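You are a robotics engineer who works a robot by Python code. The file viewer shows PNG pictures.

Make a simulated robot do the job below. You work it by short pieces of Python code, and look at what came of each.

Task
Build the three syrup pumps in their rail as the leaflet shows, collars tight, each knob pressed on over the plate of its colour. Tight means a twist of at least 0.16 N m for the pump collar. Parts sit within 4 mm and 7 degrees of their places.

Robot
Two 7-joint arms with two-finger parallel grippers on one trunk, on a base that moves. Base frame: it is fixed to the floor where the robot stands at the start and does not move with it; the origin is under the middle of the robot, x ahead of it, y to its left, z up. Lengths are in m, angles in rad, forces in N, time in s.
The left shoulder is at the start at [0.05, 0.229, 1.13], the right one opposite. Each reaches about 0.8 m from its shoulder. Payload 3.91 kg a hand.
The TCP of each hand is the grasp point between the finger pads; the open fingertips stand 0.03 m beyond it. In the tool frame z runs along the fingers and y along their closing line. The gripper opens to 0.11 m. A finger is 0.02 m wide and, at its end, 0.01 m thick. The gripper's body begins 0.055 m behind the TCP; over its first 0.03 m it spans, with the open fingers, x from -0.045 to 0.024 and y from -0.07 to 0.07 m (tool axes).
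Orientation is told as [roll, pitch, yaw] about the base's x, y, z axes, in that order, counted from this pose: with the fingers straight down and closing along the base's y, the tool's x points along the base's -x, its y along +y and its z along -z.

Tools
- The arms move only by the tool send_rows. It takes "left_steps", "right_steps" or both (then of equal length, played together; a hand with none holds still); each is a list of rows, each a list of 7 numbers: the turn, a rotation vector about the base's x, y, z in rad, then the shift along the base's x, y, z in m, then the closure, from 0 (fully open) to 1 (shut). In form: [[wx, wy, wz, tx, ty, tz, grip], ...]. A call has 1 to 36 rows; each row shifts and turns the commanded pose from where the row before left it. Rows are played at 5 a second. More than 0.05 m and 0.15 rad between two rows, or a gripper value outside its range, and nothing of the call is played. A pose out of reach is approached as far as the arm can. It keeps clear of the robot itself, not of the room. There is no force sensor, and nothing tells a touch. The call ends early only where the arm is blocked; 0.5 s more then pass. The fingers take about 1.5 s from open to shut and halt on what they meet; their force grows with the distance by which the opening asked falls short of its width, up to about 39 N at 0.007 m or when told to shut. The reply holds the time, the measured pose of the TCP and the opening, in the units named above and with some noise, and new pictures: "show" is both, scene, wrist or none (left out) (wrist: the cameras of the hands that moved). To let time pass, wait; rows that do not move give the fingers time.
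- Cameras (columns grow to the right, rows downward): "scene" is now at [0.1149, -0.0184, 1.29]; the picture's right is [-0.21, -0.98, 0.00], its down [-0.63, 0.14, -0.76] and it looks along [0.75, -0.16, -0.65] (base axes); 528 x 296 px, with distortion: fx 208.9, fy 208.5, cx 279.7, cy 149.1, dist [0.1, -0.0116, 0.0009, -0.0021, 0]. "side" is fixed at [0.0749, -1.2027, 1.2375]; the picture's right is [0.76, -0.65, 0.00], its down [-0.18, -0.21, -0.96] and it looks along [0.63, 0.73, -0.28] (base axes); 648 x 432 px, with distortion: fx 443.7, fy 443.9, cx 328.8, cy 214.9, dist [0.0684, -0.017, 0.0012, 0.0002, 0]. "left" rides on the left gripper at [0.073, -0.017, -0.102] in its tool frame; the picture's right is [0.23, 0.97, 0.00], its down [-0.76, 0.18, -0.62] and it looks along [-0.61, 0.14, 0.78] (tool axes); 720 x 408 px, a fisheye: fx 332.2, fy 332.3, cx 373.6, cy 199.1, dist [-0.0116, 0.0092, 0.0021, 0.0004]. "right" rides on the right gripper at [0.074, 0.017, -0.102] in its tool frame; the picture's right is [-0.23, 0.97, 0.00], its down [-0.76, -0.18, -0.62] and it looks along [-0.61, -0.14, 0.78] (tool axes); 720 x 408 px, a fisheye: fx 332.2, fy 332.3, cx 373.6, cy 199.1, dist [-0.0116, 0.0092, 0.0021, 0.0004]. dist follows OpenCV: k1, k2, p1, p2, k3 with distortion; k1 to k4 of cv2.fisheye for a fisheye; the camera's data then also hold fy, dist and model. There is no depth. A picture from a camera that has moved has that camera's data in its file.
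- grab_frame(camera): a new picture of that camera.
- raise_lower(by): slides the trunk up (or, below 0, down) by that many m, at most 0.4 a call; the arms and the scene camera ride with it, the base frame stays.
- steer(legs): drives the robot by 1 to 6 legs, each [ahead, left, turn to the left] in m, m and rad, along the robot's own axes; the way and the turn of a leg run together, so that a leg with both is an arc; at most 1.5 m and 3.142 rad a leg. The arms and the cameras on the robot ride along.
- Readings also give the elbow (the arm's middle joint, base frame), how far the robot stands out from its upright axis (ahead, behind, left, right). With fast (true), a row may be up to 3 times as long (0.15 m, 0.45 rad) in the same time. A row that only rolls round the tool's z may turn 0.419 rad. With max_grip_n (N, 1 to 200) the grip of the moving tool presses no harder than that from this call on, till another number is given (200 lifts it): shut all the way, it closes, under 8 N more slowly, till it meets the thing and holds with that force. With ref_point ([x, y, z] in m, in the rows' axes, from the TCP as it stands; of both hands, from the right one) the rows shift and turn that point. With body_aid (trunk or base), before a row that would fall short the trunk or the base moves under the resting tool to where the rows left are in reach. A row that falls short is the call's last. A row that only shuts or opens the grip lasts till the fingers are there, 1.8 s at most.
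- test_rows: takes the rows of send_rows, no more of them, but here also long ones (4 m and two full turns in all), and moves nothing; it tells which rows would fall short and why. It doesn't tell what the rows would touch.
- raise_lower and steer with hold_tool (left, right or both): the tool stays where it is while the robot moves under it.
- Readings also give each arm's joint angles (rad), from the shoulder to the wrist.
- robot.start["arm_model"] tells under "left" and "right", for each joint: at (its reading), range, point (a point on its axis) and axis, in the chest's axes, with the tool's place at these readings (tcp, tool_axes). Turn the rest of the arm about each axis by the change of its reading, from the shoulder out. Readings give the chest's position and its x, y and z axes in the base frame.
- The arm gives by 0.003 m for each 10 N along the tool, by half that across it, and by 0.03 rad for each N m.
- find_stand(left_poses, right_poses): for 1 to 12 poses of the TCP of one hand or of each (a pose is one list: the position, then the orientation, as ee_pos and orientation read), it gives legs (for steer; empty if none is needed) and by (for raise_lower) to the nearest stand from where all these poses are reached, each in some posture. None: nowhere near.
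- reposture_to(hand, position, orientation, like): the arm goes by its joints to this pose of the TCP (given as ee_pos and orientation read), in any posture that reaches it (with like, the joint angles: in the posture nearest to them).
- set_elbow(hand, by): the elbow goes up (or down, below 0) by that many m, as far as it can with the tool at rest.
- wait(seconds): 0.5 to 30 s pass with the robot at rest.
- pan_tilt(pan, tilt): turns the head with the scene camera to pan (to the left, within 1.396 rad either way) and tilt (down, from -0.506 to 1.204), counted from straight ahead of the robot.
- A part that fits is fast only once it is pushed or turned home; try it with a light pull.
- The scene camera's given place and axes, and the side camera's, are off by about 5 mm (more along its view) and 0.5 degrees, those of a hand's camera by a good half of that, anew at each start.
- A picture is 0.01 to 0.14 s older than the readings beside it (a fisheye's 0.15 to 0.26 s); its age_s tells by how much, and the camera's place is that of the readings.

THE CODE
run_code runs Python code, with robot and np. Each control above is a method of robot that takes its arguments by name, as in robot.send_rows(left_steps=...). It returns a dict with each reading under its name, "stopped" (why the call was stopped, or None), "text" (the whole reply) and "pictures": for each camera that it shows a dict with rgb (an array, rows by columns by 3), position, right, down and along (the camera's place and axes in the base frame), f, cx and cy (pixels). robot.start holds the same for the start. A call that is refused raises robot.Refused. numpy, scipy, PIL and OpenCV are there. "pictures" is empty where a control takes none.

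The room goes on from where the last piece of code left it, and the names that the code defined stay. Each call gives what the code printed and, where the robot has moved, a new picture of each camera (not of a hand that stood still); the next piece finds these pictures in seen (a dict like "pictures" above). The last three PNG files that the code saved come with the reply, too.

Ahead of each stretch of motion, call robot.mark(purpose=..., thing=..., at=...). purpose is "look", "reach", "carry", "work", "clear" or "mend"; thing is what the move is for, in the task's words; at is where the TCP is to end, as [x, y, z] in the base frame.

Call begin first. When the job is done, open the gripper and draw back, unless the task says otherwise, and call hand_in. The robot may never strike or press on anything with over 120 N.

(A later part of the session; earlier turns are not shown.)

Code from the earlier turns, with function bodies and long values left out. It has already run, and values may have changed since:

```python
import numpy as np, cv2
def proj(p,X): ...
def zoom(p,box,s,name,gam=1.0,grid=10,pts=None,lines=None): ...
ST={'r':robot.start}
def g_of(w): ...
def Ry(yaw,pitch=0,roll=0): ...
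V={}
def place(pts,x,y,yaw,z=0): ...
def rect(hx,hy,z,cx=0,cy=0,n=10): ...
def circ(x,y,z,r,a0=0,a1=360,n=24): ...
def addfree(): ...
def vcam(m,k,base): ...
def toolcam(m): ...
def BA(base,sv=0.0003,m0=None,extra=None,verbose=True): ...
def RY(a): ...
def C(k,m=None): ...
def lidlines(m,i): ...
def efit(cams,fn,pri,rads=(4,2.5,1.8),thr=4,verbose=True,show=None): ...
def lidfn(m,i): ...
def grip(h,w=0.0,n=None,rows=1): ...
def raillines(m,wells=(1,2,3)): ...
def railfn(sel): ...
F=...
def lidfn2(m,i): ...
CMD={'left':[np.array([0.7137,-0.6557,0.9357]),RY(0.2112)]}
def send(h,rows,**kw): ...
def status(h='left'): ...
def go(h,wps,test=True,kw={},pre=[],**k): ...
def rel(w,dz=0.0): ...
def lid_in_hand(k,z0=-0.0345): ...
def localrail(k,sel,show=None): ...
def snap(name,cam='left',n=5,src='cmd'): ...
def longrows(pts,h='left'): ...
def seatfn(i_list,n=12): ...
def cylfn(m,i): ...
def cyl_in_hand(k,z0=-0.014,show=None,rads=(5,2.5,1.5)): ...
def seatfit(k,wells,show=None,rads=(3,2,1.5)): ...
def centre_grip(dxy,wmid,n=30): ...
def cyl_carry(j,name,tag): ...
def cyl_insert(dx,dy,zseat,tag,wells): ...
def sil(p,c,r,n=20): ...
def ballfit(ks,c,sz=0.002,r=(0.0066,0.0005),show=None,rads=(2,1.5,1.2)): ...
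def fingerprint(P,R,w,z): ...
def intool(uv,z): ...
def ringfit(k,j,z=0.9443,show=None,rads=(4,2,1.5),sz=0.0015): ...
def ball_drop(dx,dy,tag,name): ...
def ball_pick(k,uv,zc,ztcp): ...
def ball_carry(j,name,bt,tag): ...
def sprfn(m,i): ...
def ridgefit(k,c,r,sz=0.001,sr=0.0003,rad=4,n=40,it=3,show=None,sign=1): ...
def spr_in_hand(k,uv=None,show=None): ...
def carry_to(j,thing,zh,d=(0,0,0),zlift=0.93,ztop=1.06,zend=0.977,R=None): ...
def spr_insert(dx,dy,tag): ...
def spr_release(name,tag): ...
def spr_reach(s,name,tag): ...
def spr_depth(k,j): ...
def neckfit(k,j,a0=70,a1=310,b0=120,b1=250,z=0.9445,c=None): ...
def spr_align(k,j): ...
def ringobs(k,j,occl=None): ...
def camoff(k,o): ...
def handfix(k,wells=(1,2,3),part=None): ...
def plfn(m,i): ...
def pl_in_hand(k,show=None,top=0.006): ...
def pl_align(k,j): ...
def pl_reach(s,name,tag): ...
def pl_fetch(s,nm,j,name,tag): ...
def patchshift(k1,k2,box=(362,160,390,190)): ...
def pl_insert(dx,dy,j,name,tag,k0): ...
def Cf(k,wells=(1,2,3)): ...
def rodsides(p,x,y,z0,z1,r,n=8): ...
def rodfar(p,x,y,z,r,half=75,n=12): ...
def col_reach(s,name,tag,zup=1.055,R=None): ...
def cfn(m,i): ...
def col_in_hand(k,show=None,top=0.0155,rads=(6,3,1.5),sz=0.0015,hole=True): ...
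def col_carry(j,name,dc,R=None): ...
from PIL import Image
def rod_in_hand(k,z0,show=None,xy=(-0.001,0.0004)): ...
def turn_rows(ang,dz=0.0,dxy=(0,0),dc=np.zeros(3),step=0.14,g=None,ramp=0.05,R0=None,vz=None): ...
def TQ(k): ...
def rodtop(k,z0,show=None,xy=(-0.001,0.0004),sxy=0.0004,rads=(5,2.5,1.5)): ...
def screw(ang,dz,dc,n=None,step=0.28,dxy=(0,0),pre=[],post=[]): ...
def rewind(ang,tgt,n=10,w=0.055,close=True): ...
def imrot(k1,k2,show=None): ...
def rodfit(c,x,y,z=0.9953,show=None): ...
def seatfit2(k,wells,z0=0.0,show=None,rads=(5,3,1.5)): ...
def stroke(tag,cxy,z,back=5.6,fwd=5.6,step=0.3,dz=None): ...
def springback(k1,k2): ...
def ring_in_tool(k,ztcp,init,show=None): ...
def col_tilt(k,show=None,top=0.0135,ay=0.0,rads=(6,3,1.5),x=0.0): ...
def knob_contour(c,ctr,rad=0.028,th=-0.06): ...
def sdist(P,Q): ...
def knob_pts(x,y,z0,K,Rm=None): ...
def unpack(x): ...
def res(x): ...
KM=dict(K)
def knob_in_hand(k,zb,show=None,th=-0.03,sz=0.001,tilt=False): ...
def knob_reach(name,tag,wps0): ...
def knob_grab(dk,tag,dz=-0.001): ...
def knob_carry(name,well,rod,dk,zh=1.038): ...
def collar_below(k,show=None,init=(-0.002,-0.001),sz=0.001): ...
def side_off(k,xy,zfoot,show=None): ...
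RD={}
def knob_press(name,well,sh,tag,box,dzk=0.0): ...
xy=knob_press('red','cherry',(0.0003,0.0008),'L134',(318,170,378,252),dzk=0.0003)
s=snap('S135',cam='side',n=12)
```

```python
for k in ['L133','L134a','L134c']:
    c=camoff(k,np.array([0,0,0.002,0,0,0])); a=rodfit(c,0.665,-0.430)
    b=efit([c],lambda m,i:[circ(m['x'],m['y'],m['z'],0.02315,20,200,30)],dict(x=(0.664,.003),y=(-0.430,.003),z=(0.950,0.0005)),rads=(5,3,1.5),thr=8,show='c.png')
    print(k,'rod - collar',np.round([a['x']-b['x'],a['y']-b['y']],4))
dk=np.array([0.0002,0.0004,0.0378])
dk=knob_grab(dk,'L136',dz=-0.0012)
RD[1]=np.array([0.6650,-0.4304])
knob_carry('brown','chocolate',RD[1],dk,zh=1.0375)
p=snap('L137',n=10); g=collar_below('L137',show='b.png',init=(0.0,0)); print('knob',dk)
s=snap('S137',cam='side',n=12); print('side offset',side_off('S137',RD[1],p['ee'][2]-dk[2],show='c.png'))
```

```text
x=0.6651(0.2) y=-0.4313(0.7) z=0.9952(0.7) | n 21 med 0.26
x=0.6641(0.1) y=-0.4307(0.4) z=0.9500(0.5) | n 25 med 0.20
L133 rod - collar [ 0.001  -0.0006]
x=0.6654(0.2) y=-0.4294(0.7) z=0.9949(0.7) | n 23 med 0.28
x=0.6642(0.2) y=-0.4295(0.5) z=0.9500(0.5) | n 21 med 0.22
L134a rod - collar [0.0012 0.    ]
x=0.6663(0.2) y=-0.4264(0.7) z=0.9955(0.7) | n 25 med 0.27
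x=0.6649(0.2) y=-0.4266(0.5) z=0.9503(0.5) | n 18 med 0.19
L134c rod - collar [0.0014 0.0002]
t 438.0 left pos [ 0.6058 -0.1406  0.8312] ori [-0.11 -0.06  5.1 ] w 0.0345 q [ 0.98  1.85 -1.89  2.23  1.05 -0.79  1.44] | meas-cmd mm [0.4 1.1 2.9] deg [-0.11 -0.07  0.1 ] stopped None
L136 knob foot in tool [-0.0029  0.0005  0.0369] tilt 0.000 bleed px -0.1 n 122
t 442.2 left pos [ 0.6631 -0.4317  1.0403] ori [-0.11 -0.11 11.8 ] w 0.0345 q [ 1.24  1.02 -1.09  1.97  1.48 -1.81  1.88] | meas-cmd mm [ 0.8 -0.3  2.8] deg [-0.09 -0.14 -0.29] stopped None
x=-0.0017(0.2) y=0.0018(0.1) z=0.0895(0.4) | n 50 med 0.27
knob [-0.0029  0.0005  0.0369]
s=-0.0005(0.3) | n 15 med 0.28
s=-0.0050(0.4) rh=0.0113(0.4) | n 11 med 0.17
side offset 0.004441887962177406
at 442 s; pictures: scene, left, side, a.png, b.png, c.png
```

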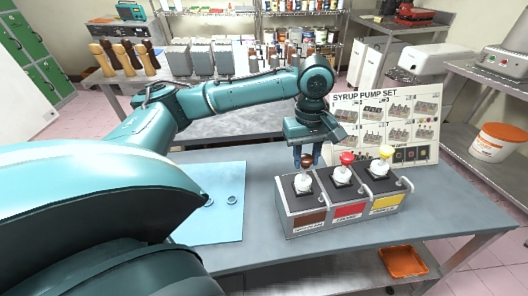

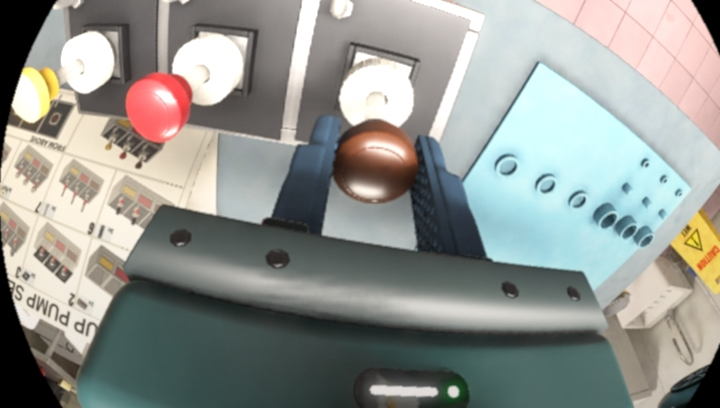

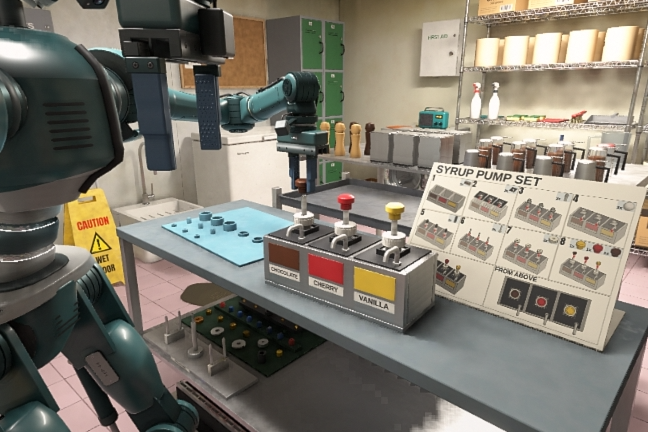

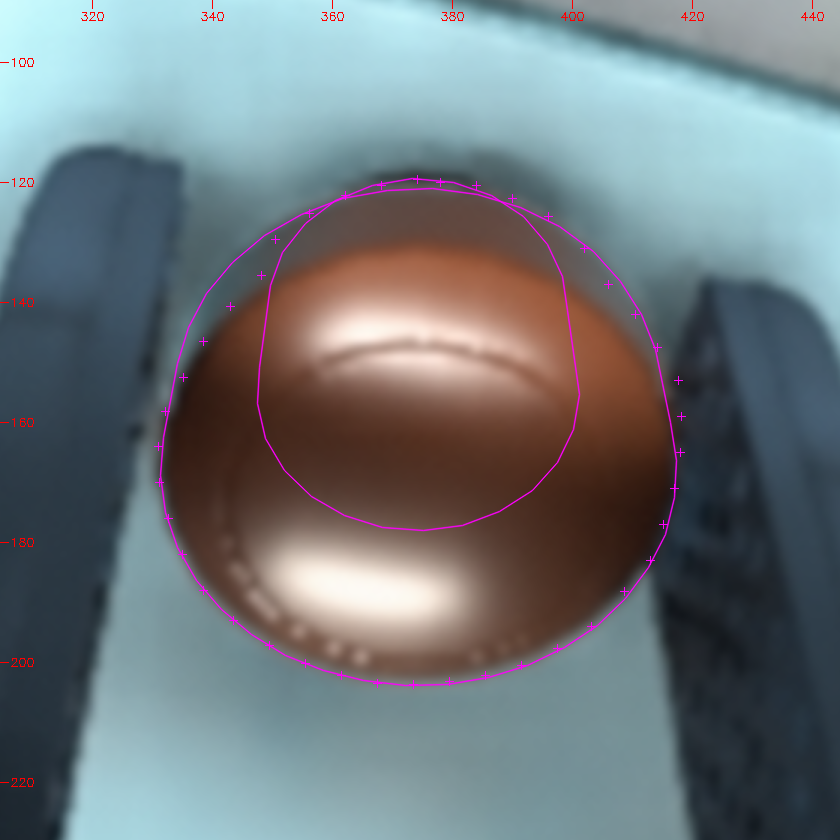

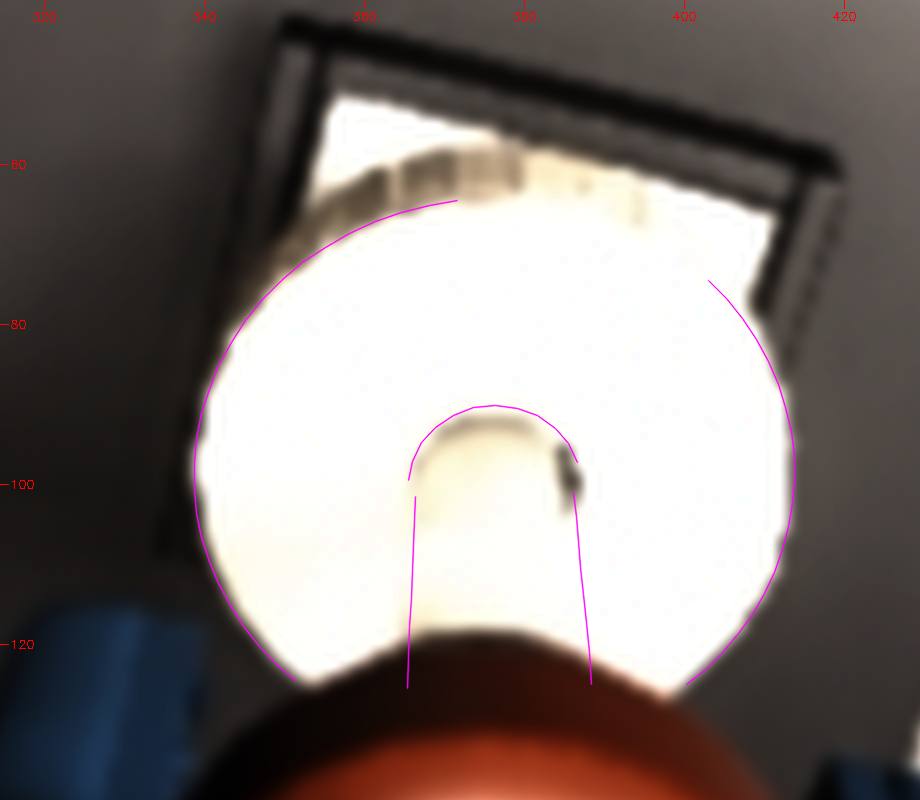

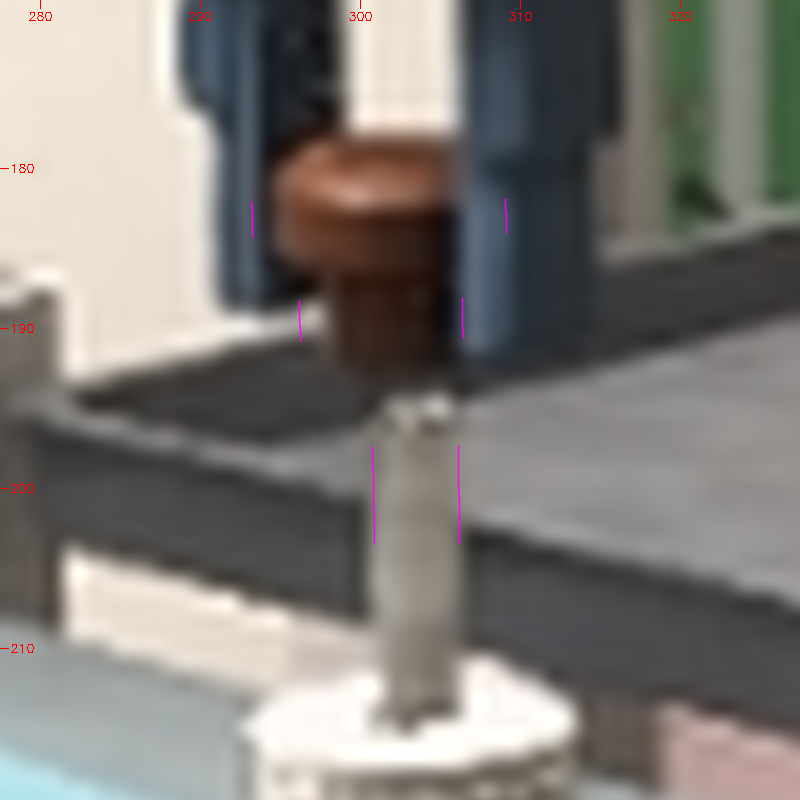

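```python
xy=knob_press('brown','chocolate',(0.0013,0.0009),'L138',(275,165,335,247),dzk=0.0)
Image.fromarray(np.hstack([zoom(V[k],(291,182,316,210),19,None,grid=5) for k in('S137','S135','SL138c')])).save('c.png')
collar_below('L138b',init=(-0.001,0.0004),sz=0.006)
```

```text
t 443.5 left pos [ 0.6635 -0.4306  1.0287] ori [-0.11 -0.11 11.92] w 0.0345 q [ 1.21  1.03 -1.1   1.97  1.46 -1.78  1.87] | meas-cmd mm [-0.1 -0.1  4.2] deg [-0.09 -0.14 -0.17] stopped None
t 445.2 left pos [ 0.6636 -0.4302  1.0214] ori [-0.29 -0.46 11.86] w 0.0345 q [ 1.23  1.04 -1.14  1.96  1.45 -1.75  1.87] | meas-cmd mm [ 0.   0.3 14.9] deg [-0.19 -0.51 -0.23] stopped None
t 446.4 left pos [ 0.6626 -0.43    1.0354] ori [-0.11 -0.11 11.86] w 0.0345 q [ 1.25  1.03 -1.13  1.96  1.48 -1.79  1.88] | meas-cmd mm [-1.   0.5  1.9] deg [-0.09 -0.14 -0.23] stopped None
x=-0.0005(0.2) y=0.0008(0.1) z=0.0685(0.5) | n 41 med 0.21
at 446 s; pictures: scene, left, side, a.png, b.png, c.png
```

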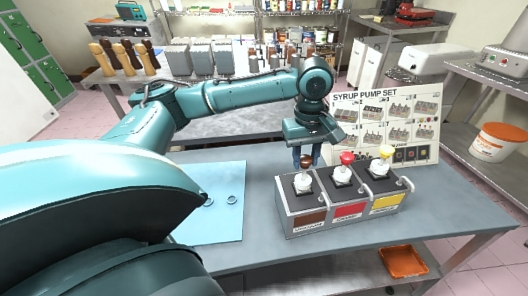

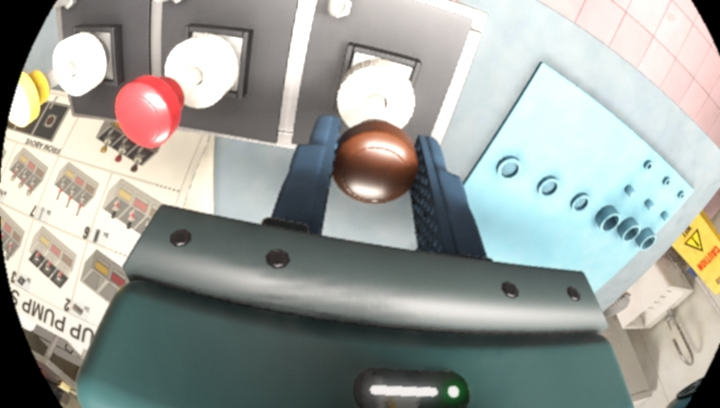

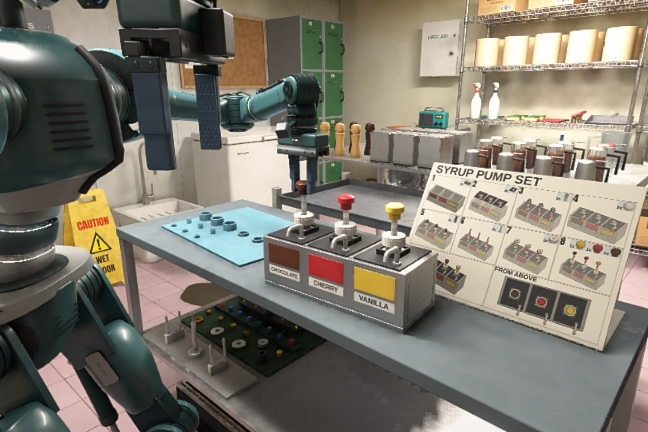

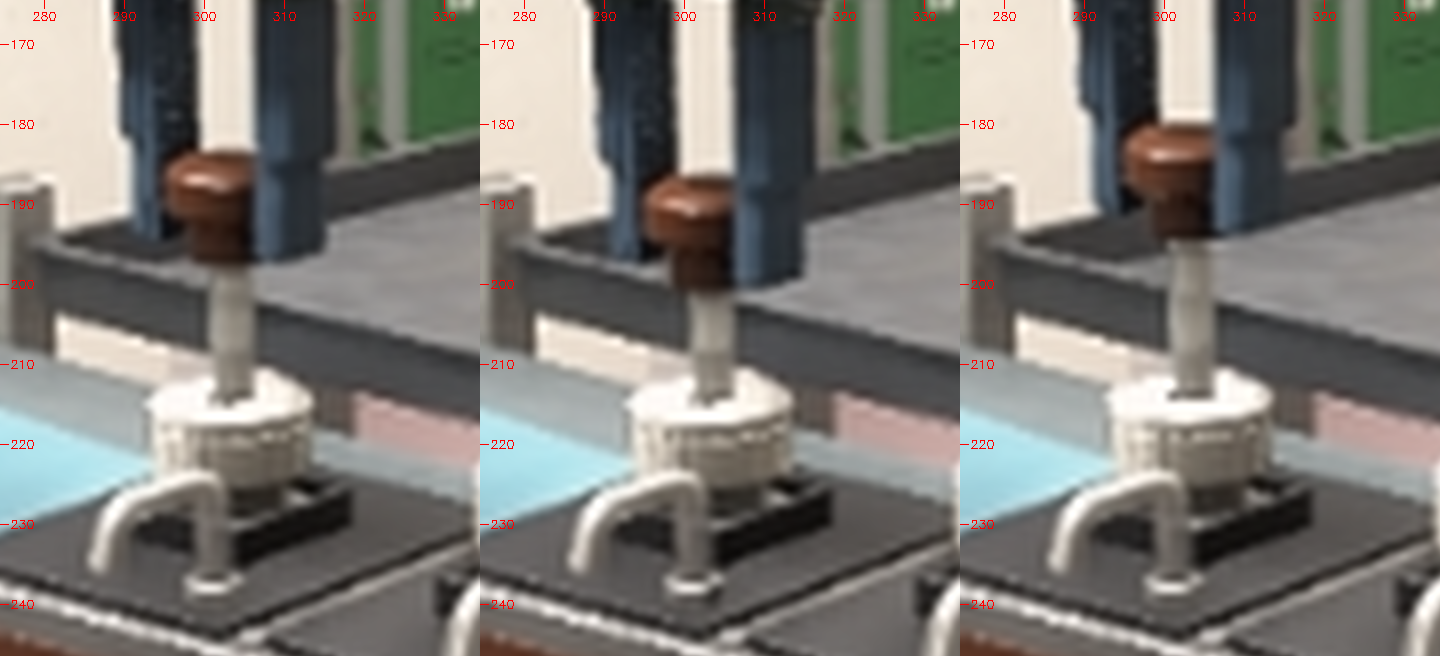

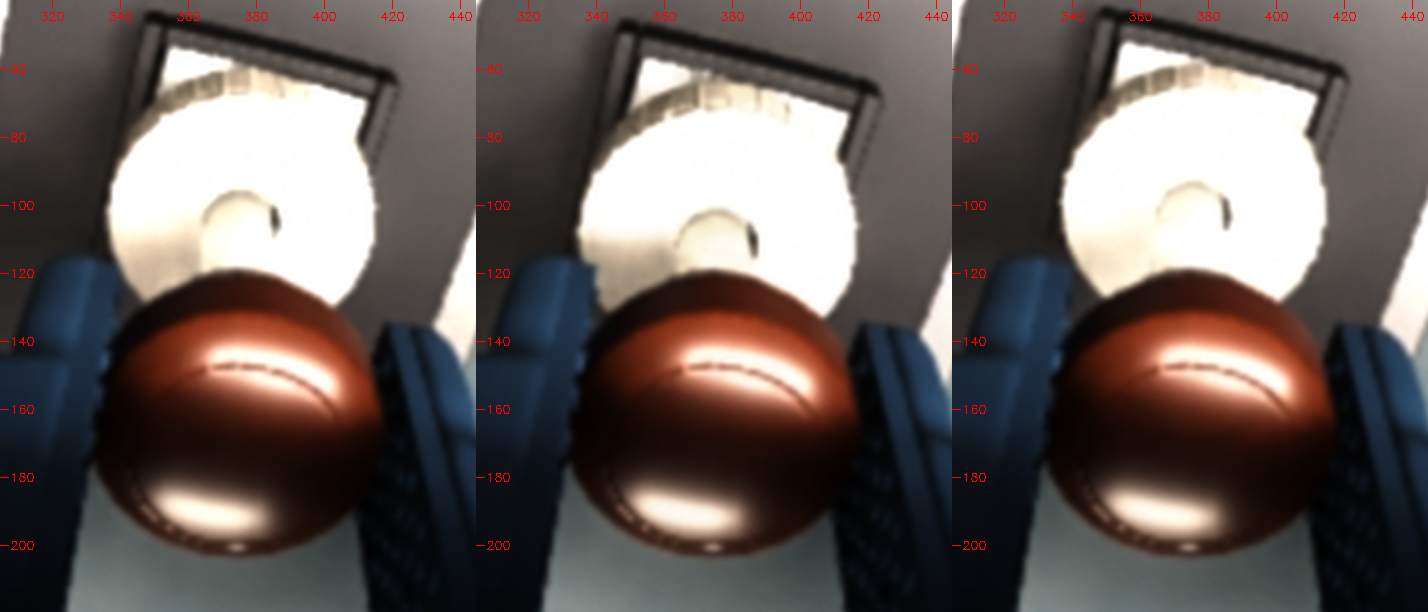

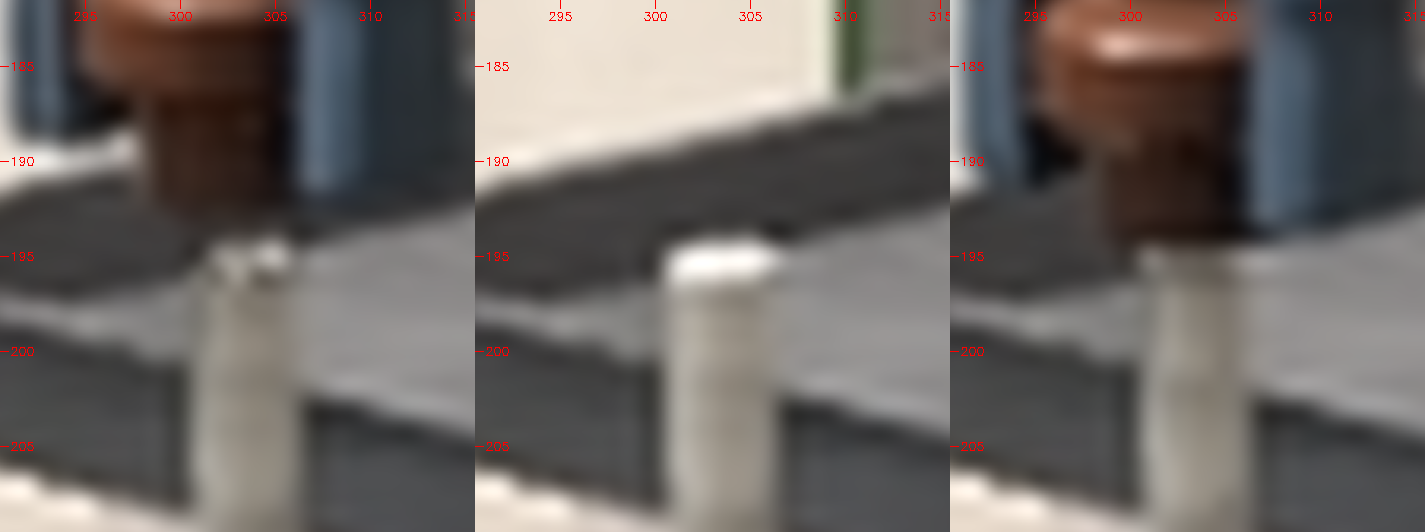

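```python
go('left',[dict(p=[*xy,1.0168],v=0.005)],acc=0.004)
robot.mark(purpose='clear',thing='brown knob and the finished pumps',at=[0.585,-0.44,1.14])
send('left',[[0,0,0,0,0,0.001,g_of(0.056)]])
go('left',[dict(p=[*xy,1.05],b=0,v=0.025),dict(p=[*xy,1.085],b=0.03,w=0.075),dict(p=[0.585,-0.44,1.14],w=0.11)])
p=snap('L139',n=10); s=snap('S139',cam='side',n=14); sc=snap('C139',cam='scene',n=10)
zoom(s,(250,170,450,335),6.5,'a.png',grid=0); zoom(p,(60,0,520,260),3,'b.png',grid=0,gam=1.5); zoom(s,(410,160,630,350),6,'c.png',grid=0)
```

```text
t 447.5 left pos [ 0.6635 -0.4295  1.0207] ori [-0.11 -0.11 11.86] w 0.0345 q [ 1.22  1.03 -1.14  1.97  1.46 -1.76  1.87] | meas-cmd mm [-0.1  1.   3.9] deg [-0.09 -0.14 -0.23] stopped None
t 448.2 left pos [ 0.6635 -0.4294  1.0206] ori [-0.06 -0.06 12.15] w 0.0564 q [ 1.22  1.03 -1.14  1.97  1.45 -1.76  1.88] | meas-cmd mm [-0.1  1.1  2.8] deg [-0.04 -0.07  0.06] stopped None
t 450.1 left pos [ 0.5857 -0.4378  1.1432] ori [ 0.11 -0.06 12.09] w 0.1100 q [ 1.73  0.94 -1.32  2.08  1.84 -1.85  2.18] | meas-cmd mm [0.7 2.2 3.2] deg [ 0.12 -0.03  0.  ] stopped None
at 450 s; pictures: scene, left, side, a.png, b.png, c.png
```

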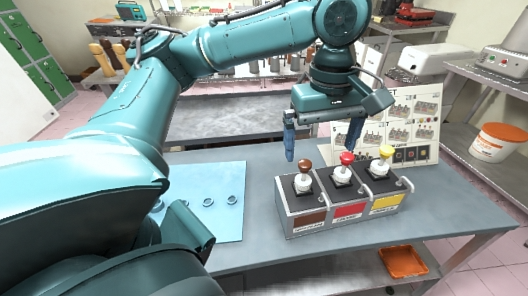

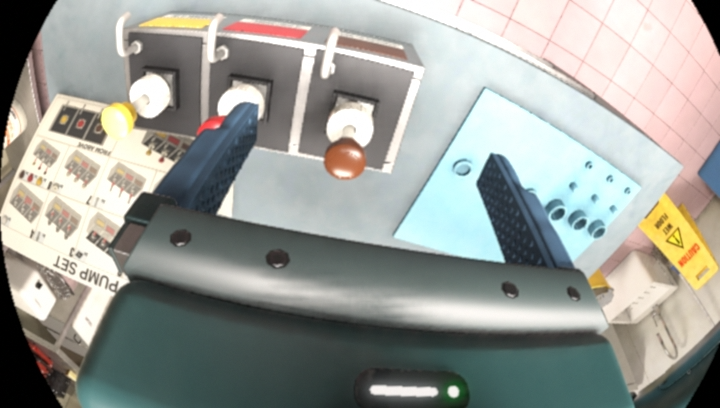

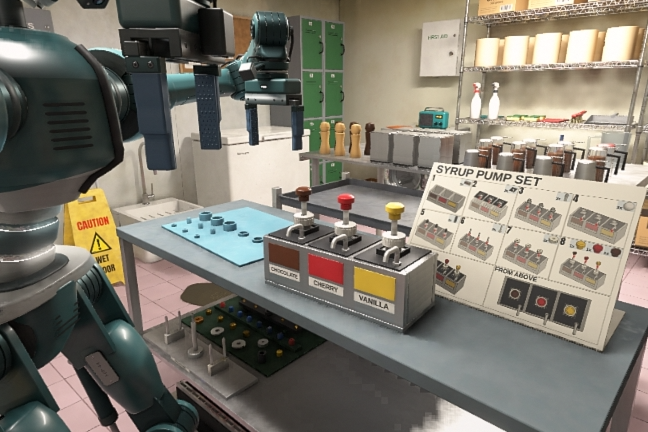

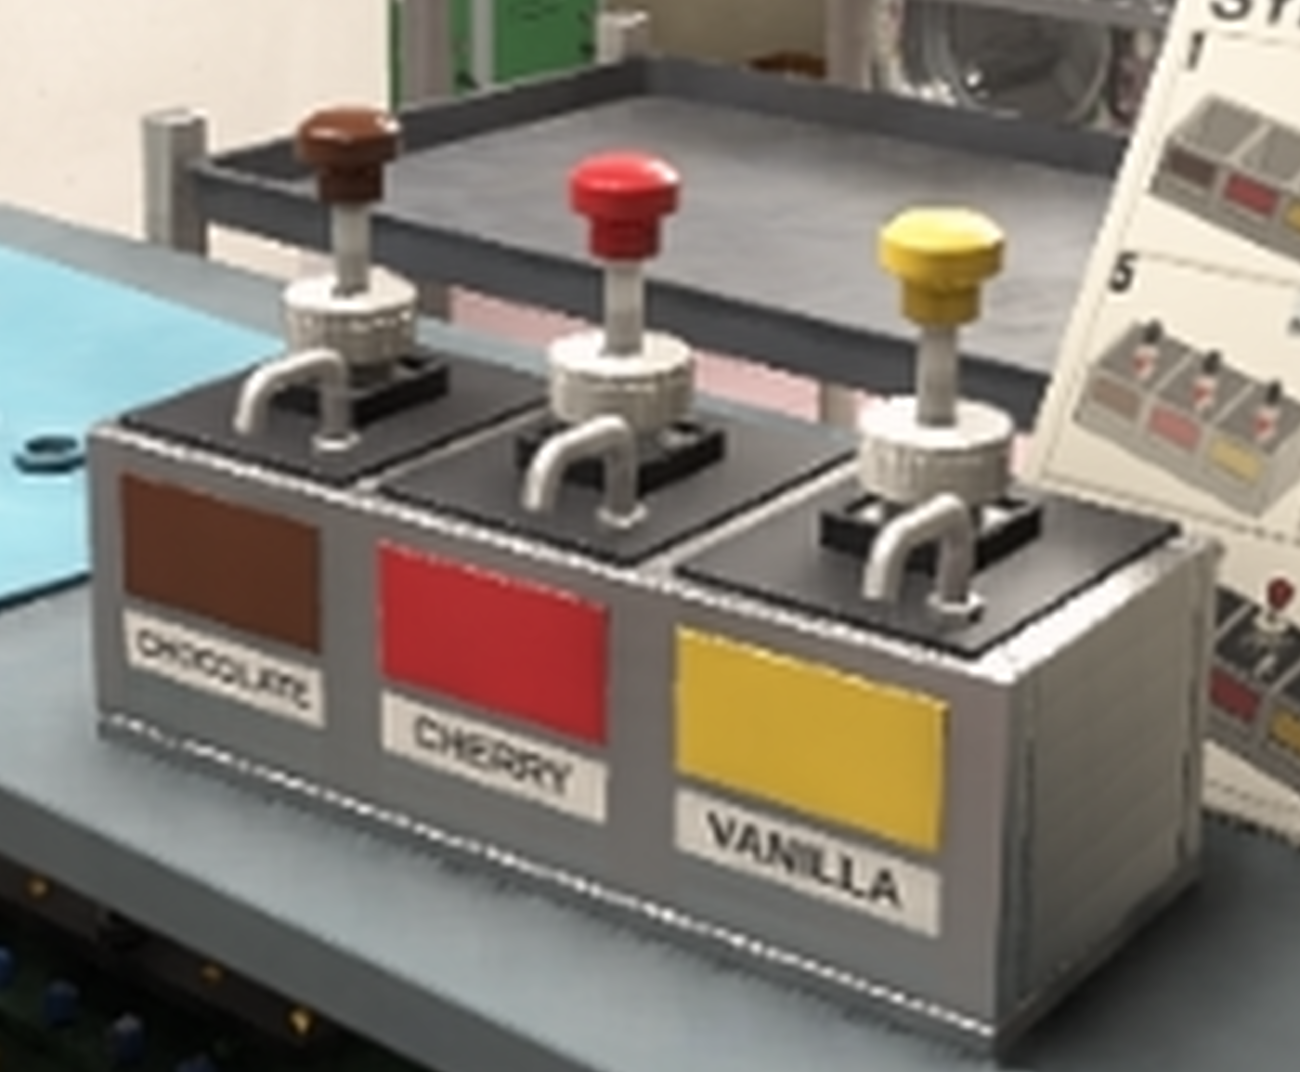

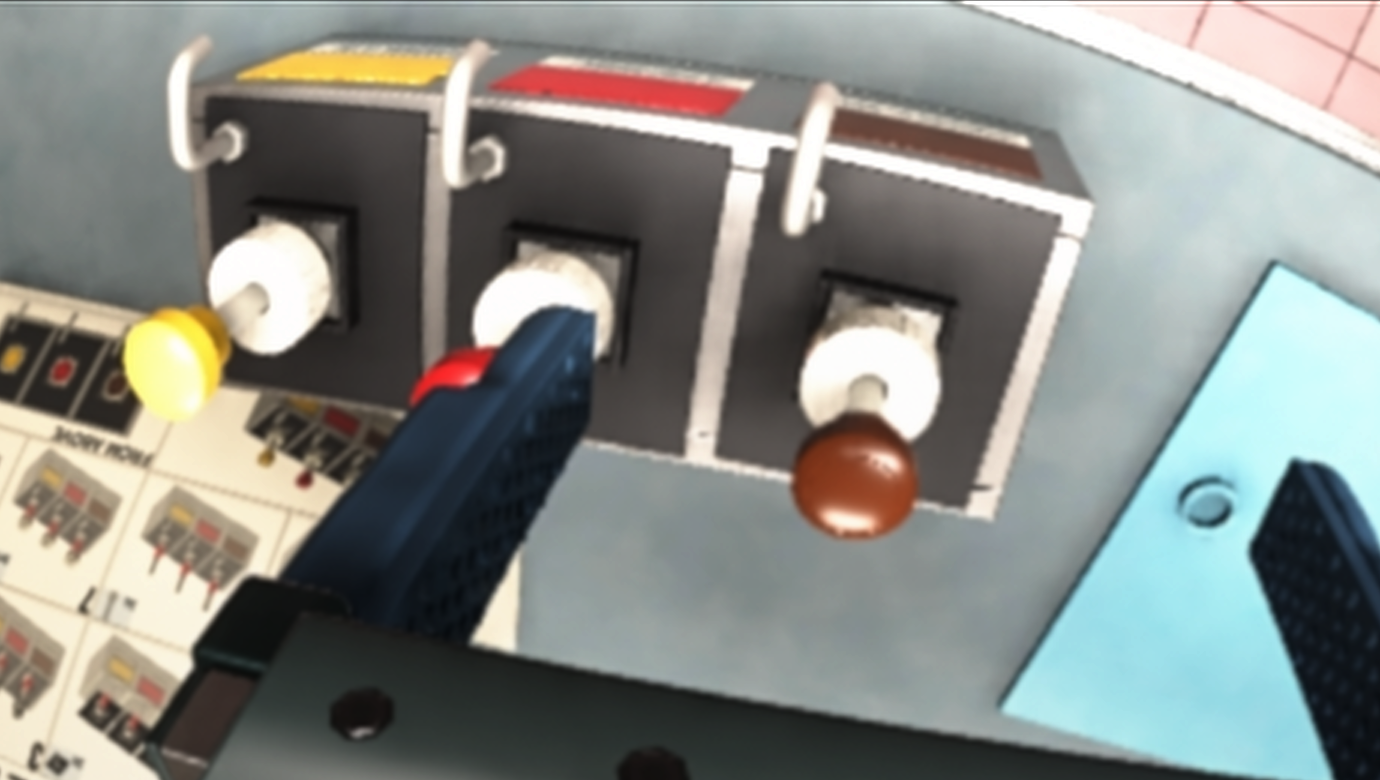

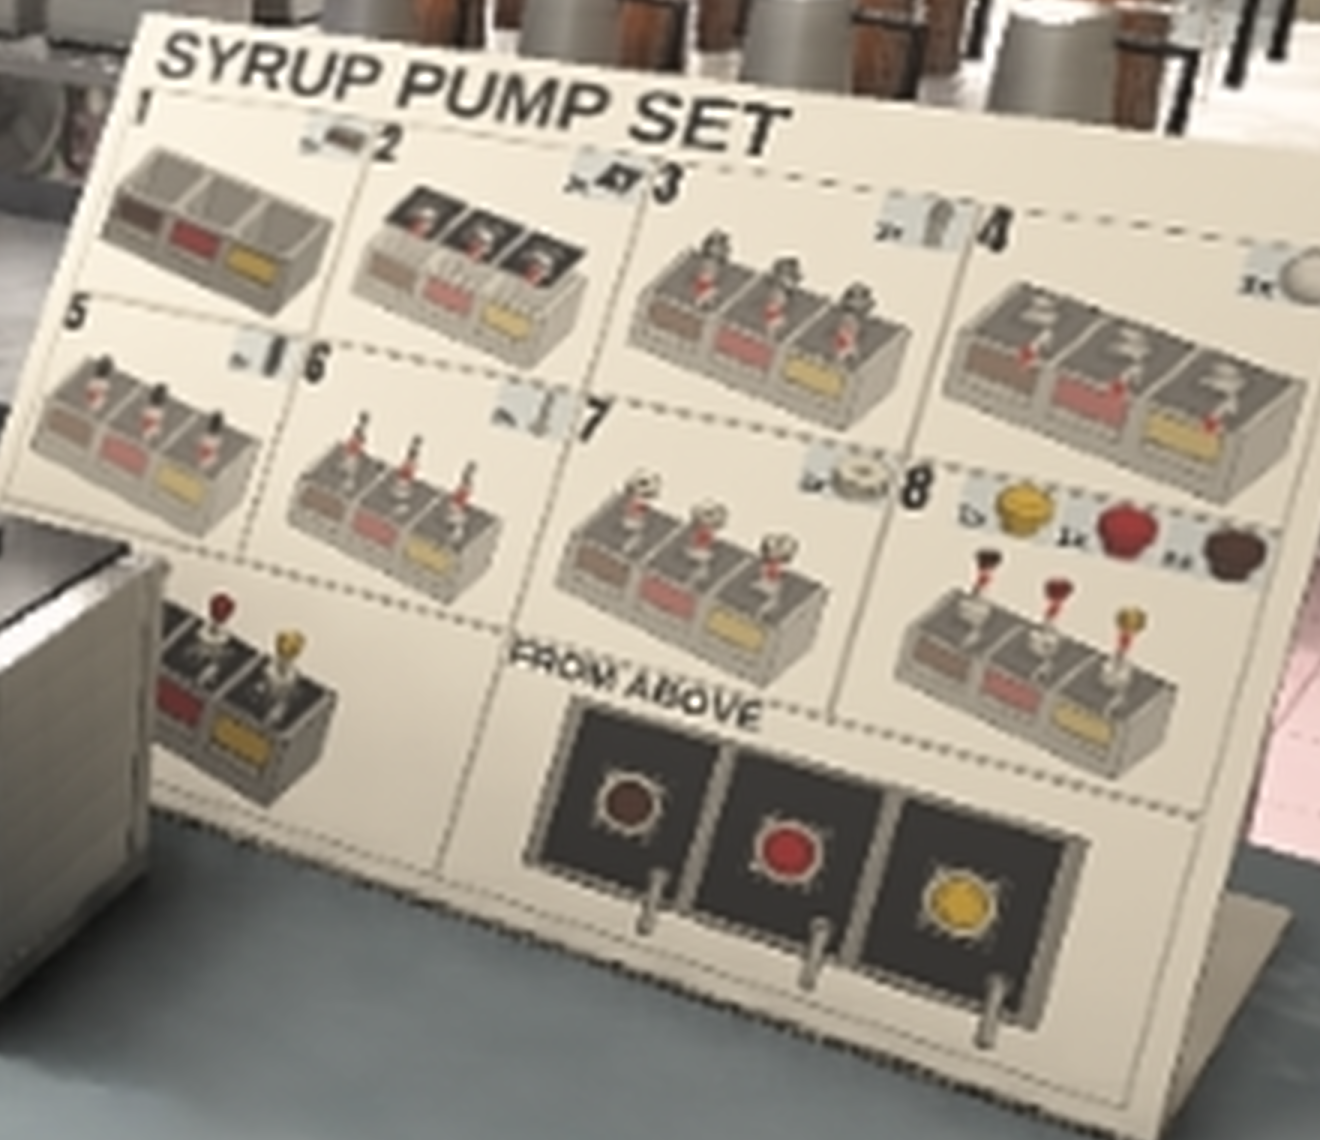

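```python
ax=np.array([np.cos(F['ra']),np.sin(F['ra'])]); ay_=np.array([-ax[1],ax[0]]); ctr={j:np.array([F['rx'],F['ry']])+(2-j)*F['wp']*ay_ for j in(1,2,3)}
for j,k in((3,'L124'),(2,'L133'),(1,'L137')):
    c=camoff(k,np.array([0,0,0.002,0,0,0]))
    def lid(m,i):
        r=rect(0.0638,0.0524,0.0025,0,0,n=12); out=[r[q] for q in 'RL']; r=rect(0.0248,0.0248,0.0143,0,0,n=10); out+=[r['F']]
        return [place(s_,m['x'],m['y'],m['a'],F['rz']) for s_ in out]
    g=efit([c],lid,dict(x=(ctr[j][0],.002),y=(ctr[j][1],.002),a=(F['ra']-0.02,.03)),rads=(4,2.5,1.5),verbose=False)
    def fl(m,i): return [place(rect(m['h'],0.017,0.0,0,0,n=14)['F'],g['x'],g['y'],m['a'],0.918)]
    h=efit([c],fl,dict(h=(0.0195,.002),a=(F['ra']-0.04,.05)),rads=(3,2,1.5),thr=25,verbose=False,show='c.png' if j==2 else None)
    print(j,'lid off mm',np.round((np.array([g['x'],g['y']])-ctr[j])*1e3,1),'lid turn %.1f deg'%np.degrees(g['a']-F['ra']),'cylinder flange turn %.1f deg'%np.degrees(h['a']-F['ra']))
c=C('S139'); ls=[]
for j in(1,2,3):
    hh,bb=knob_pts(*ctr[j],0.9838,KM)
    for Q in(hh,bb): H=cv2.convexHull(proj(c,Q).astype(np.float32))[:,0]; ls.append(np.r_[H,H[:1]])
    ls.append(proj(c,circ(*ctr[j],0.950,0.02315,0,359.9,40)))
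zoom(c,(280,175,420,255),10,'a.png',lines=ls)
a=V['sd']['rgb'].astype(int); b=V['S139']['rgb'].astype(int)
Image.fromarray(np.hstack([V['sd']['rgb'],np.clip(np.abs(a-b)*3,0,255).astype(np.uint8)])).save('b.png')
```

```text
3 lid off mm [ 1.  -1.2] lid turn -0.8 deg cylinder flange turn -3.1 deg
2 lid off mm [-2.2 -0.1] lid turn -1.6 deg cylinder flange turn -3.2 deg
1 lid off mm [ 0.4 -0.5] lid turn -0.8 deg cylinder flange turn -3.4 deg
at 450 s; pictures: c.png, a.png, b.png
```

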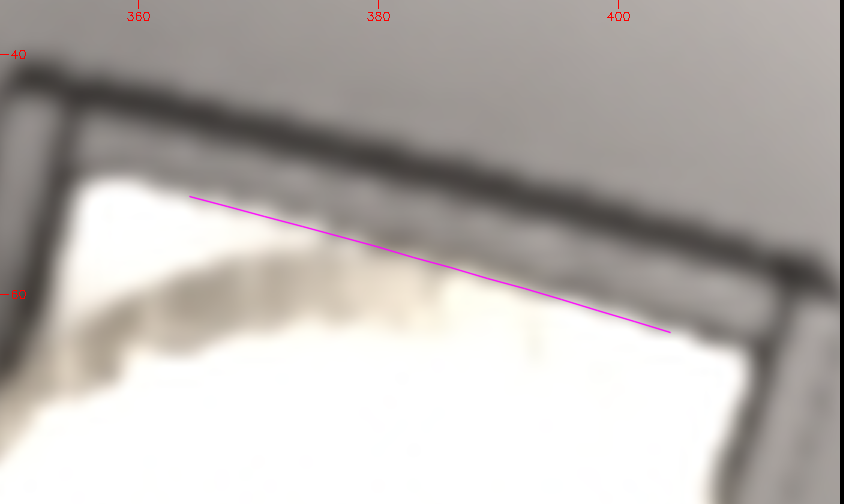

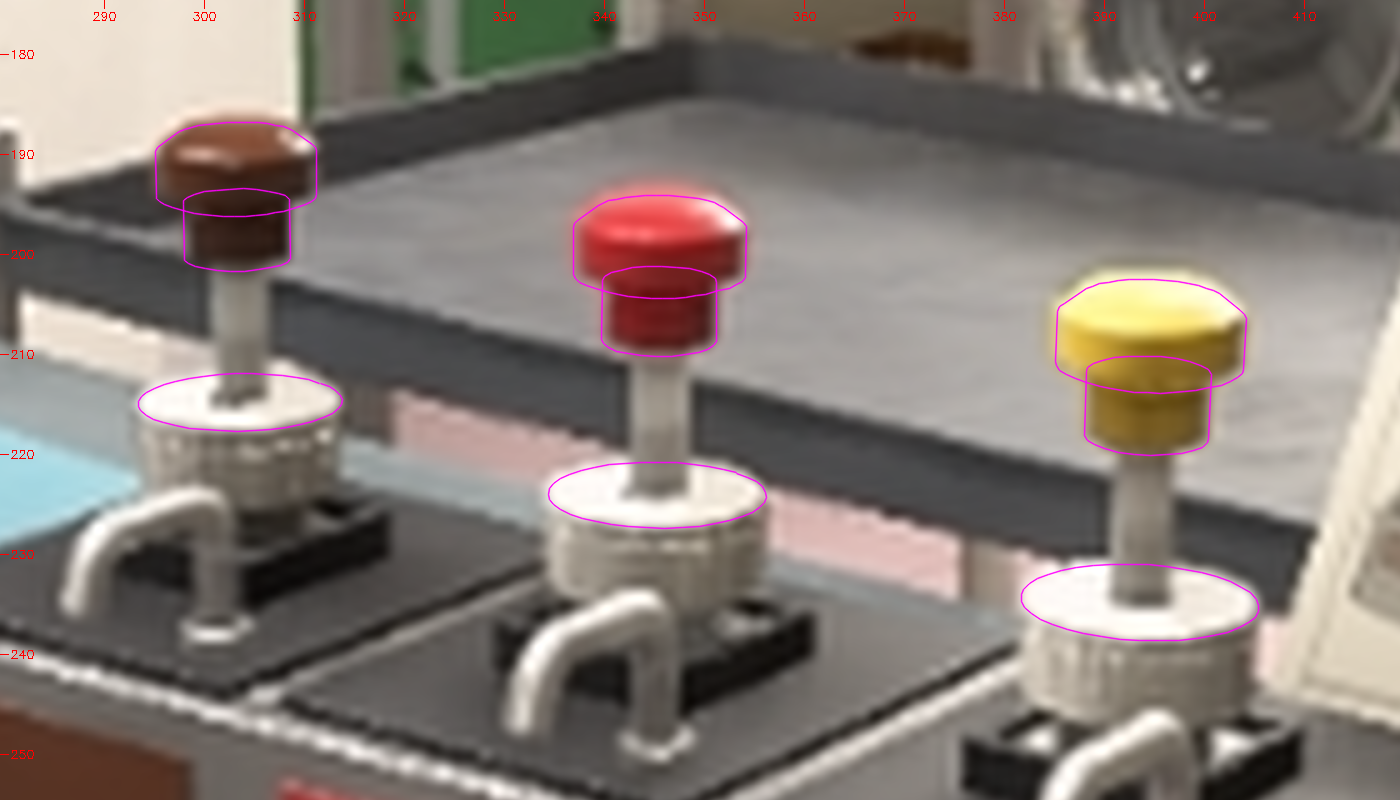

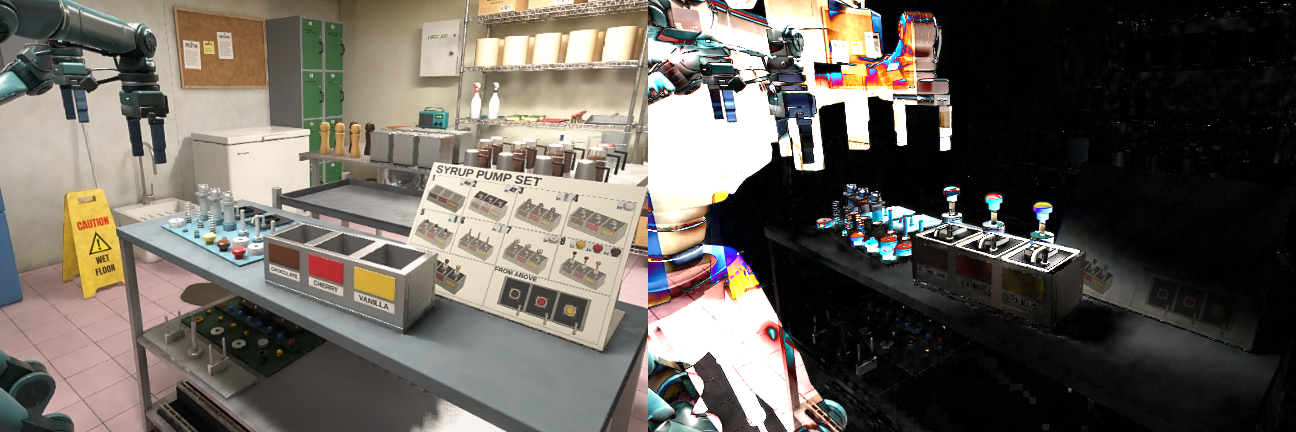

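Request:
hand_in()

```text
Handed in.
```

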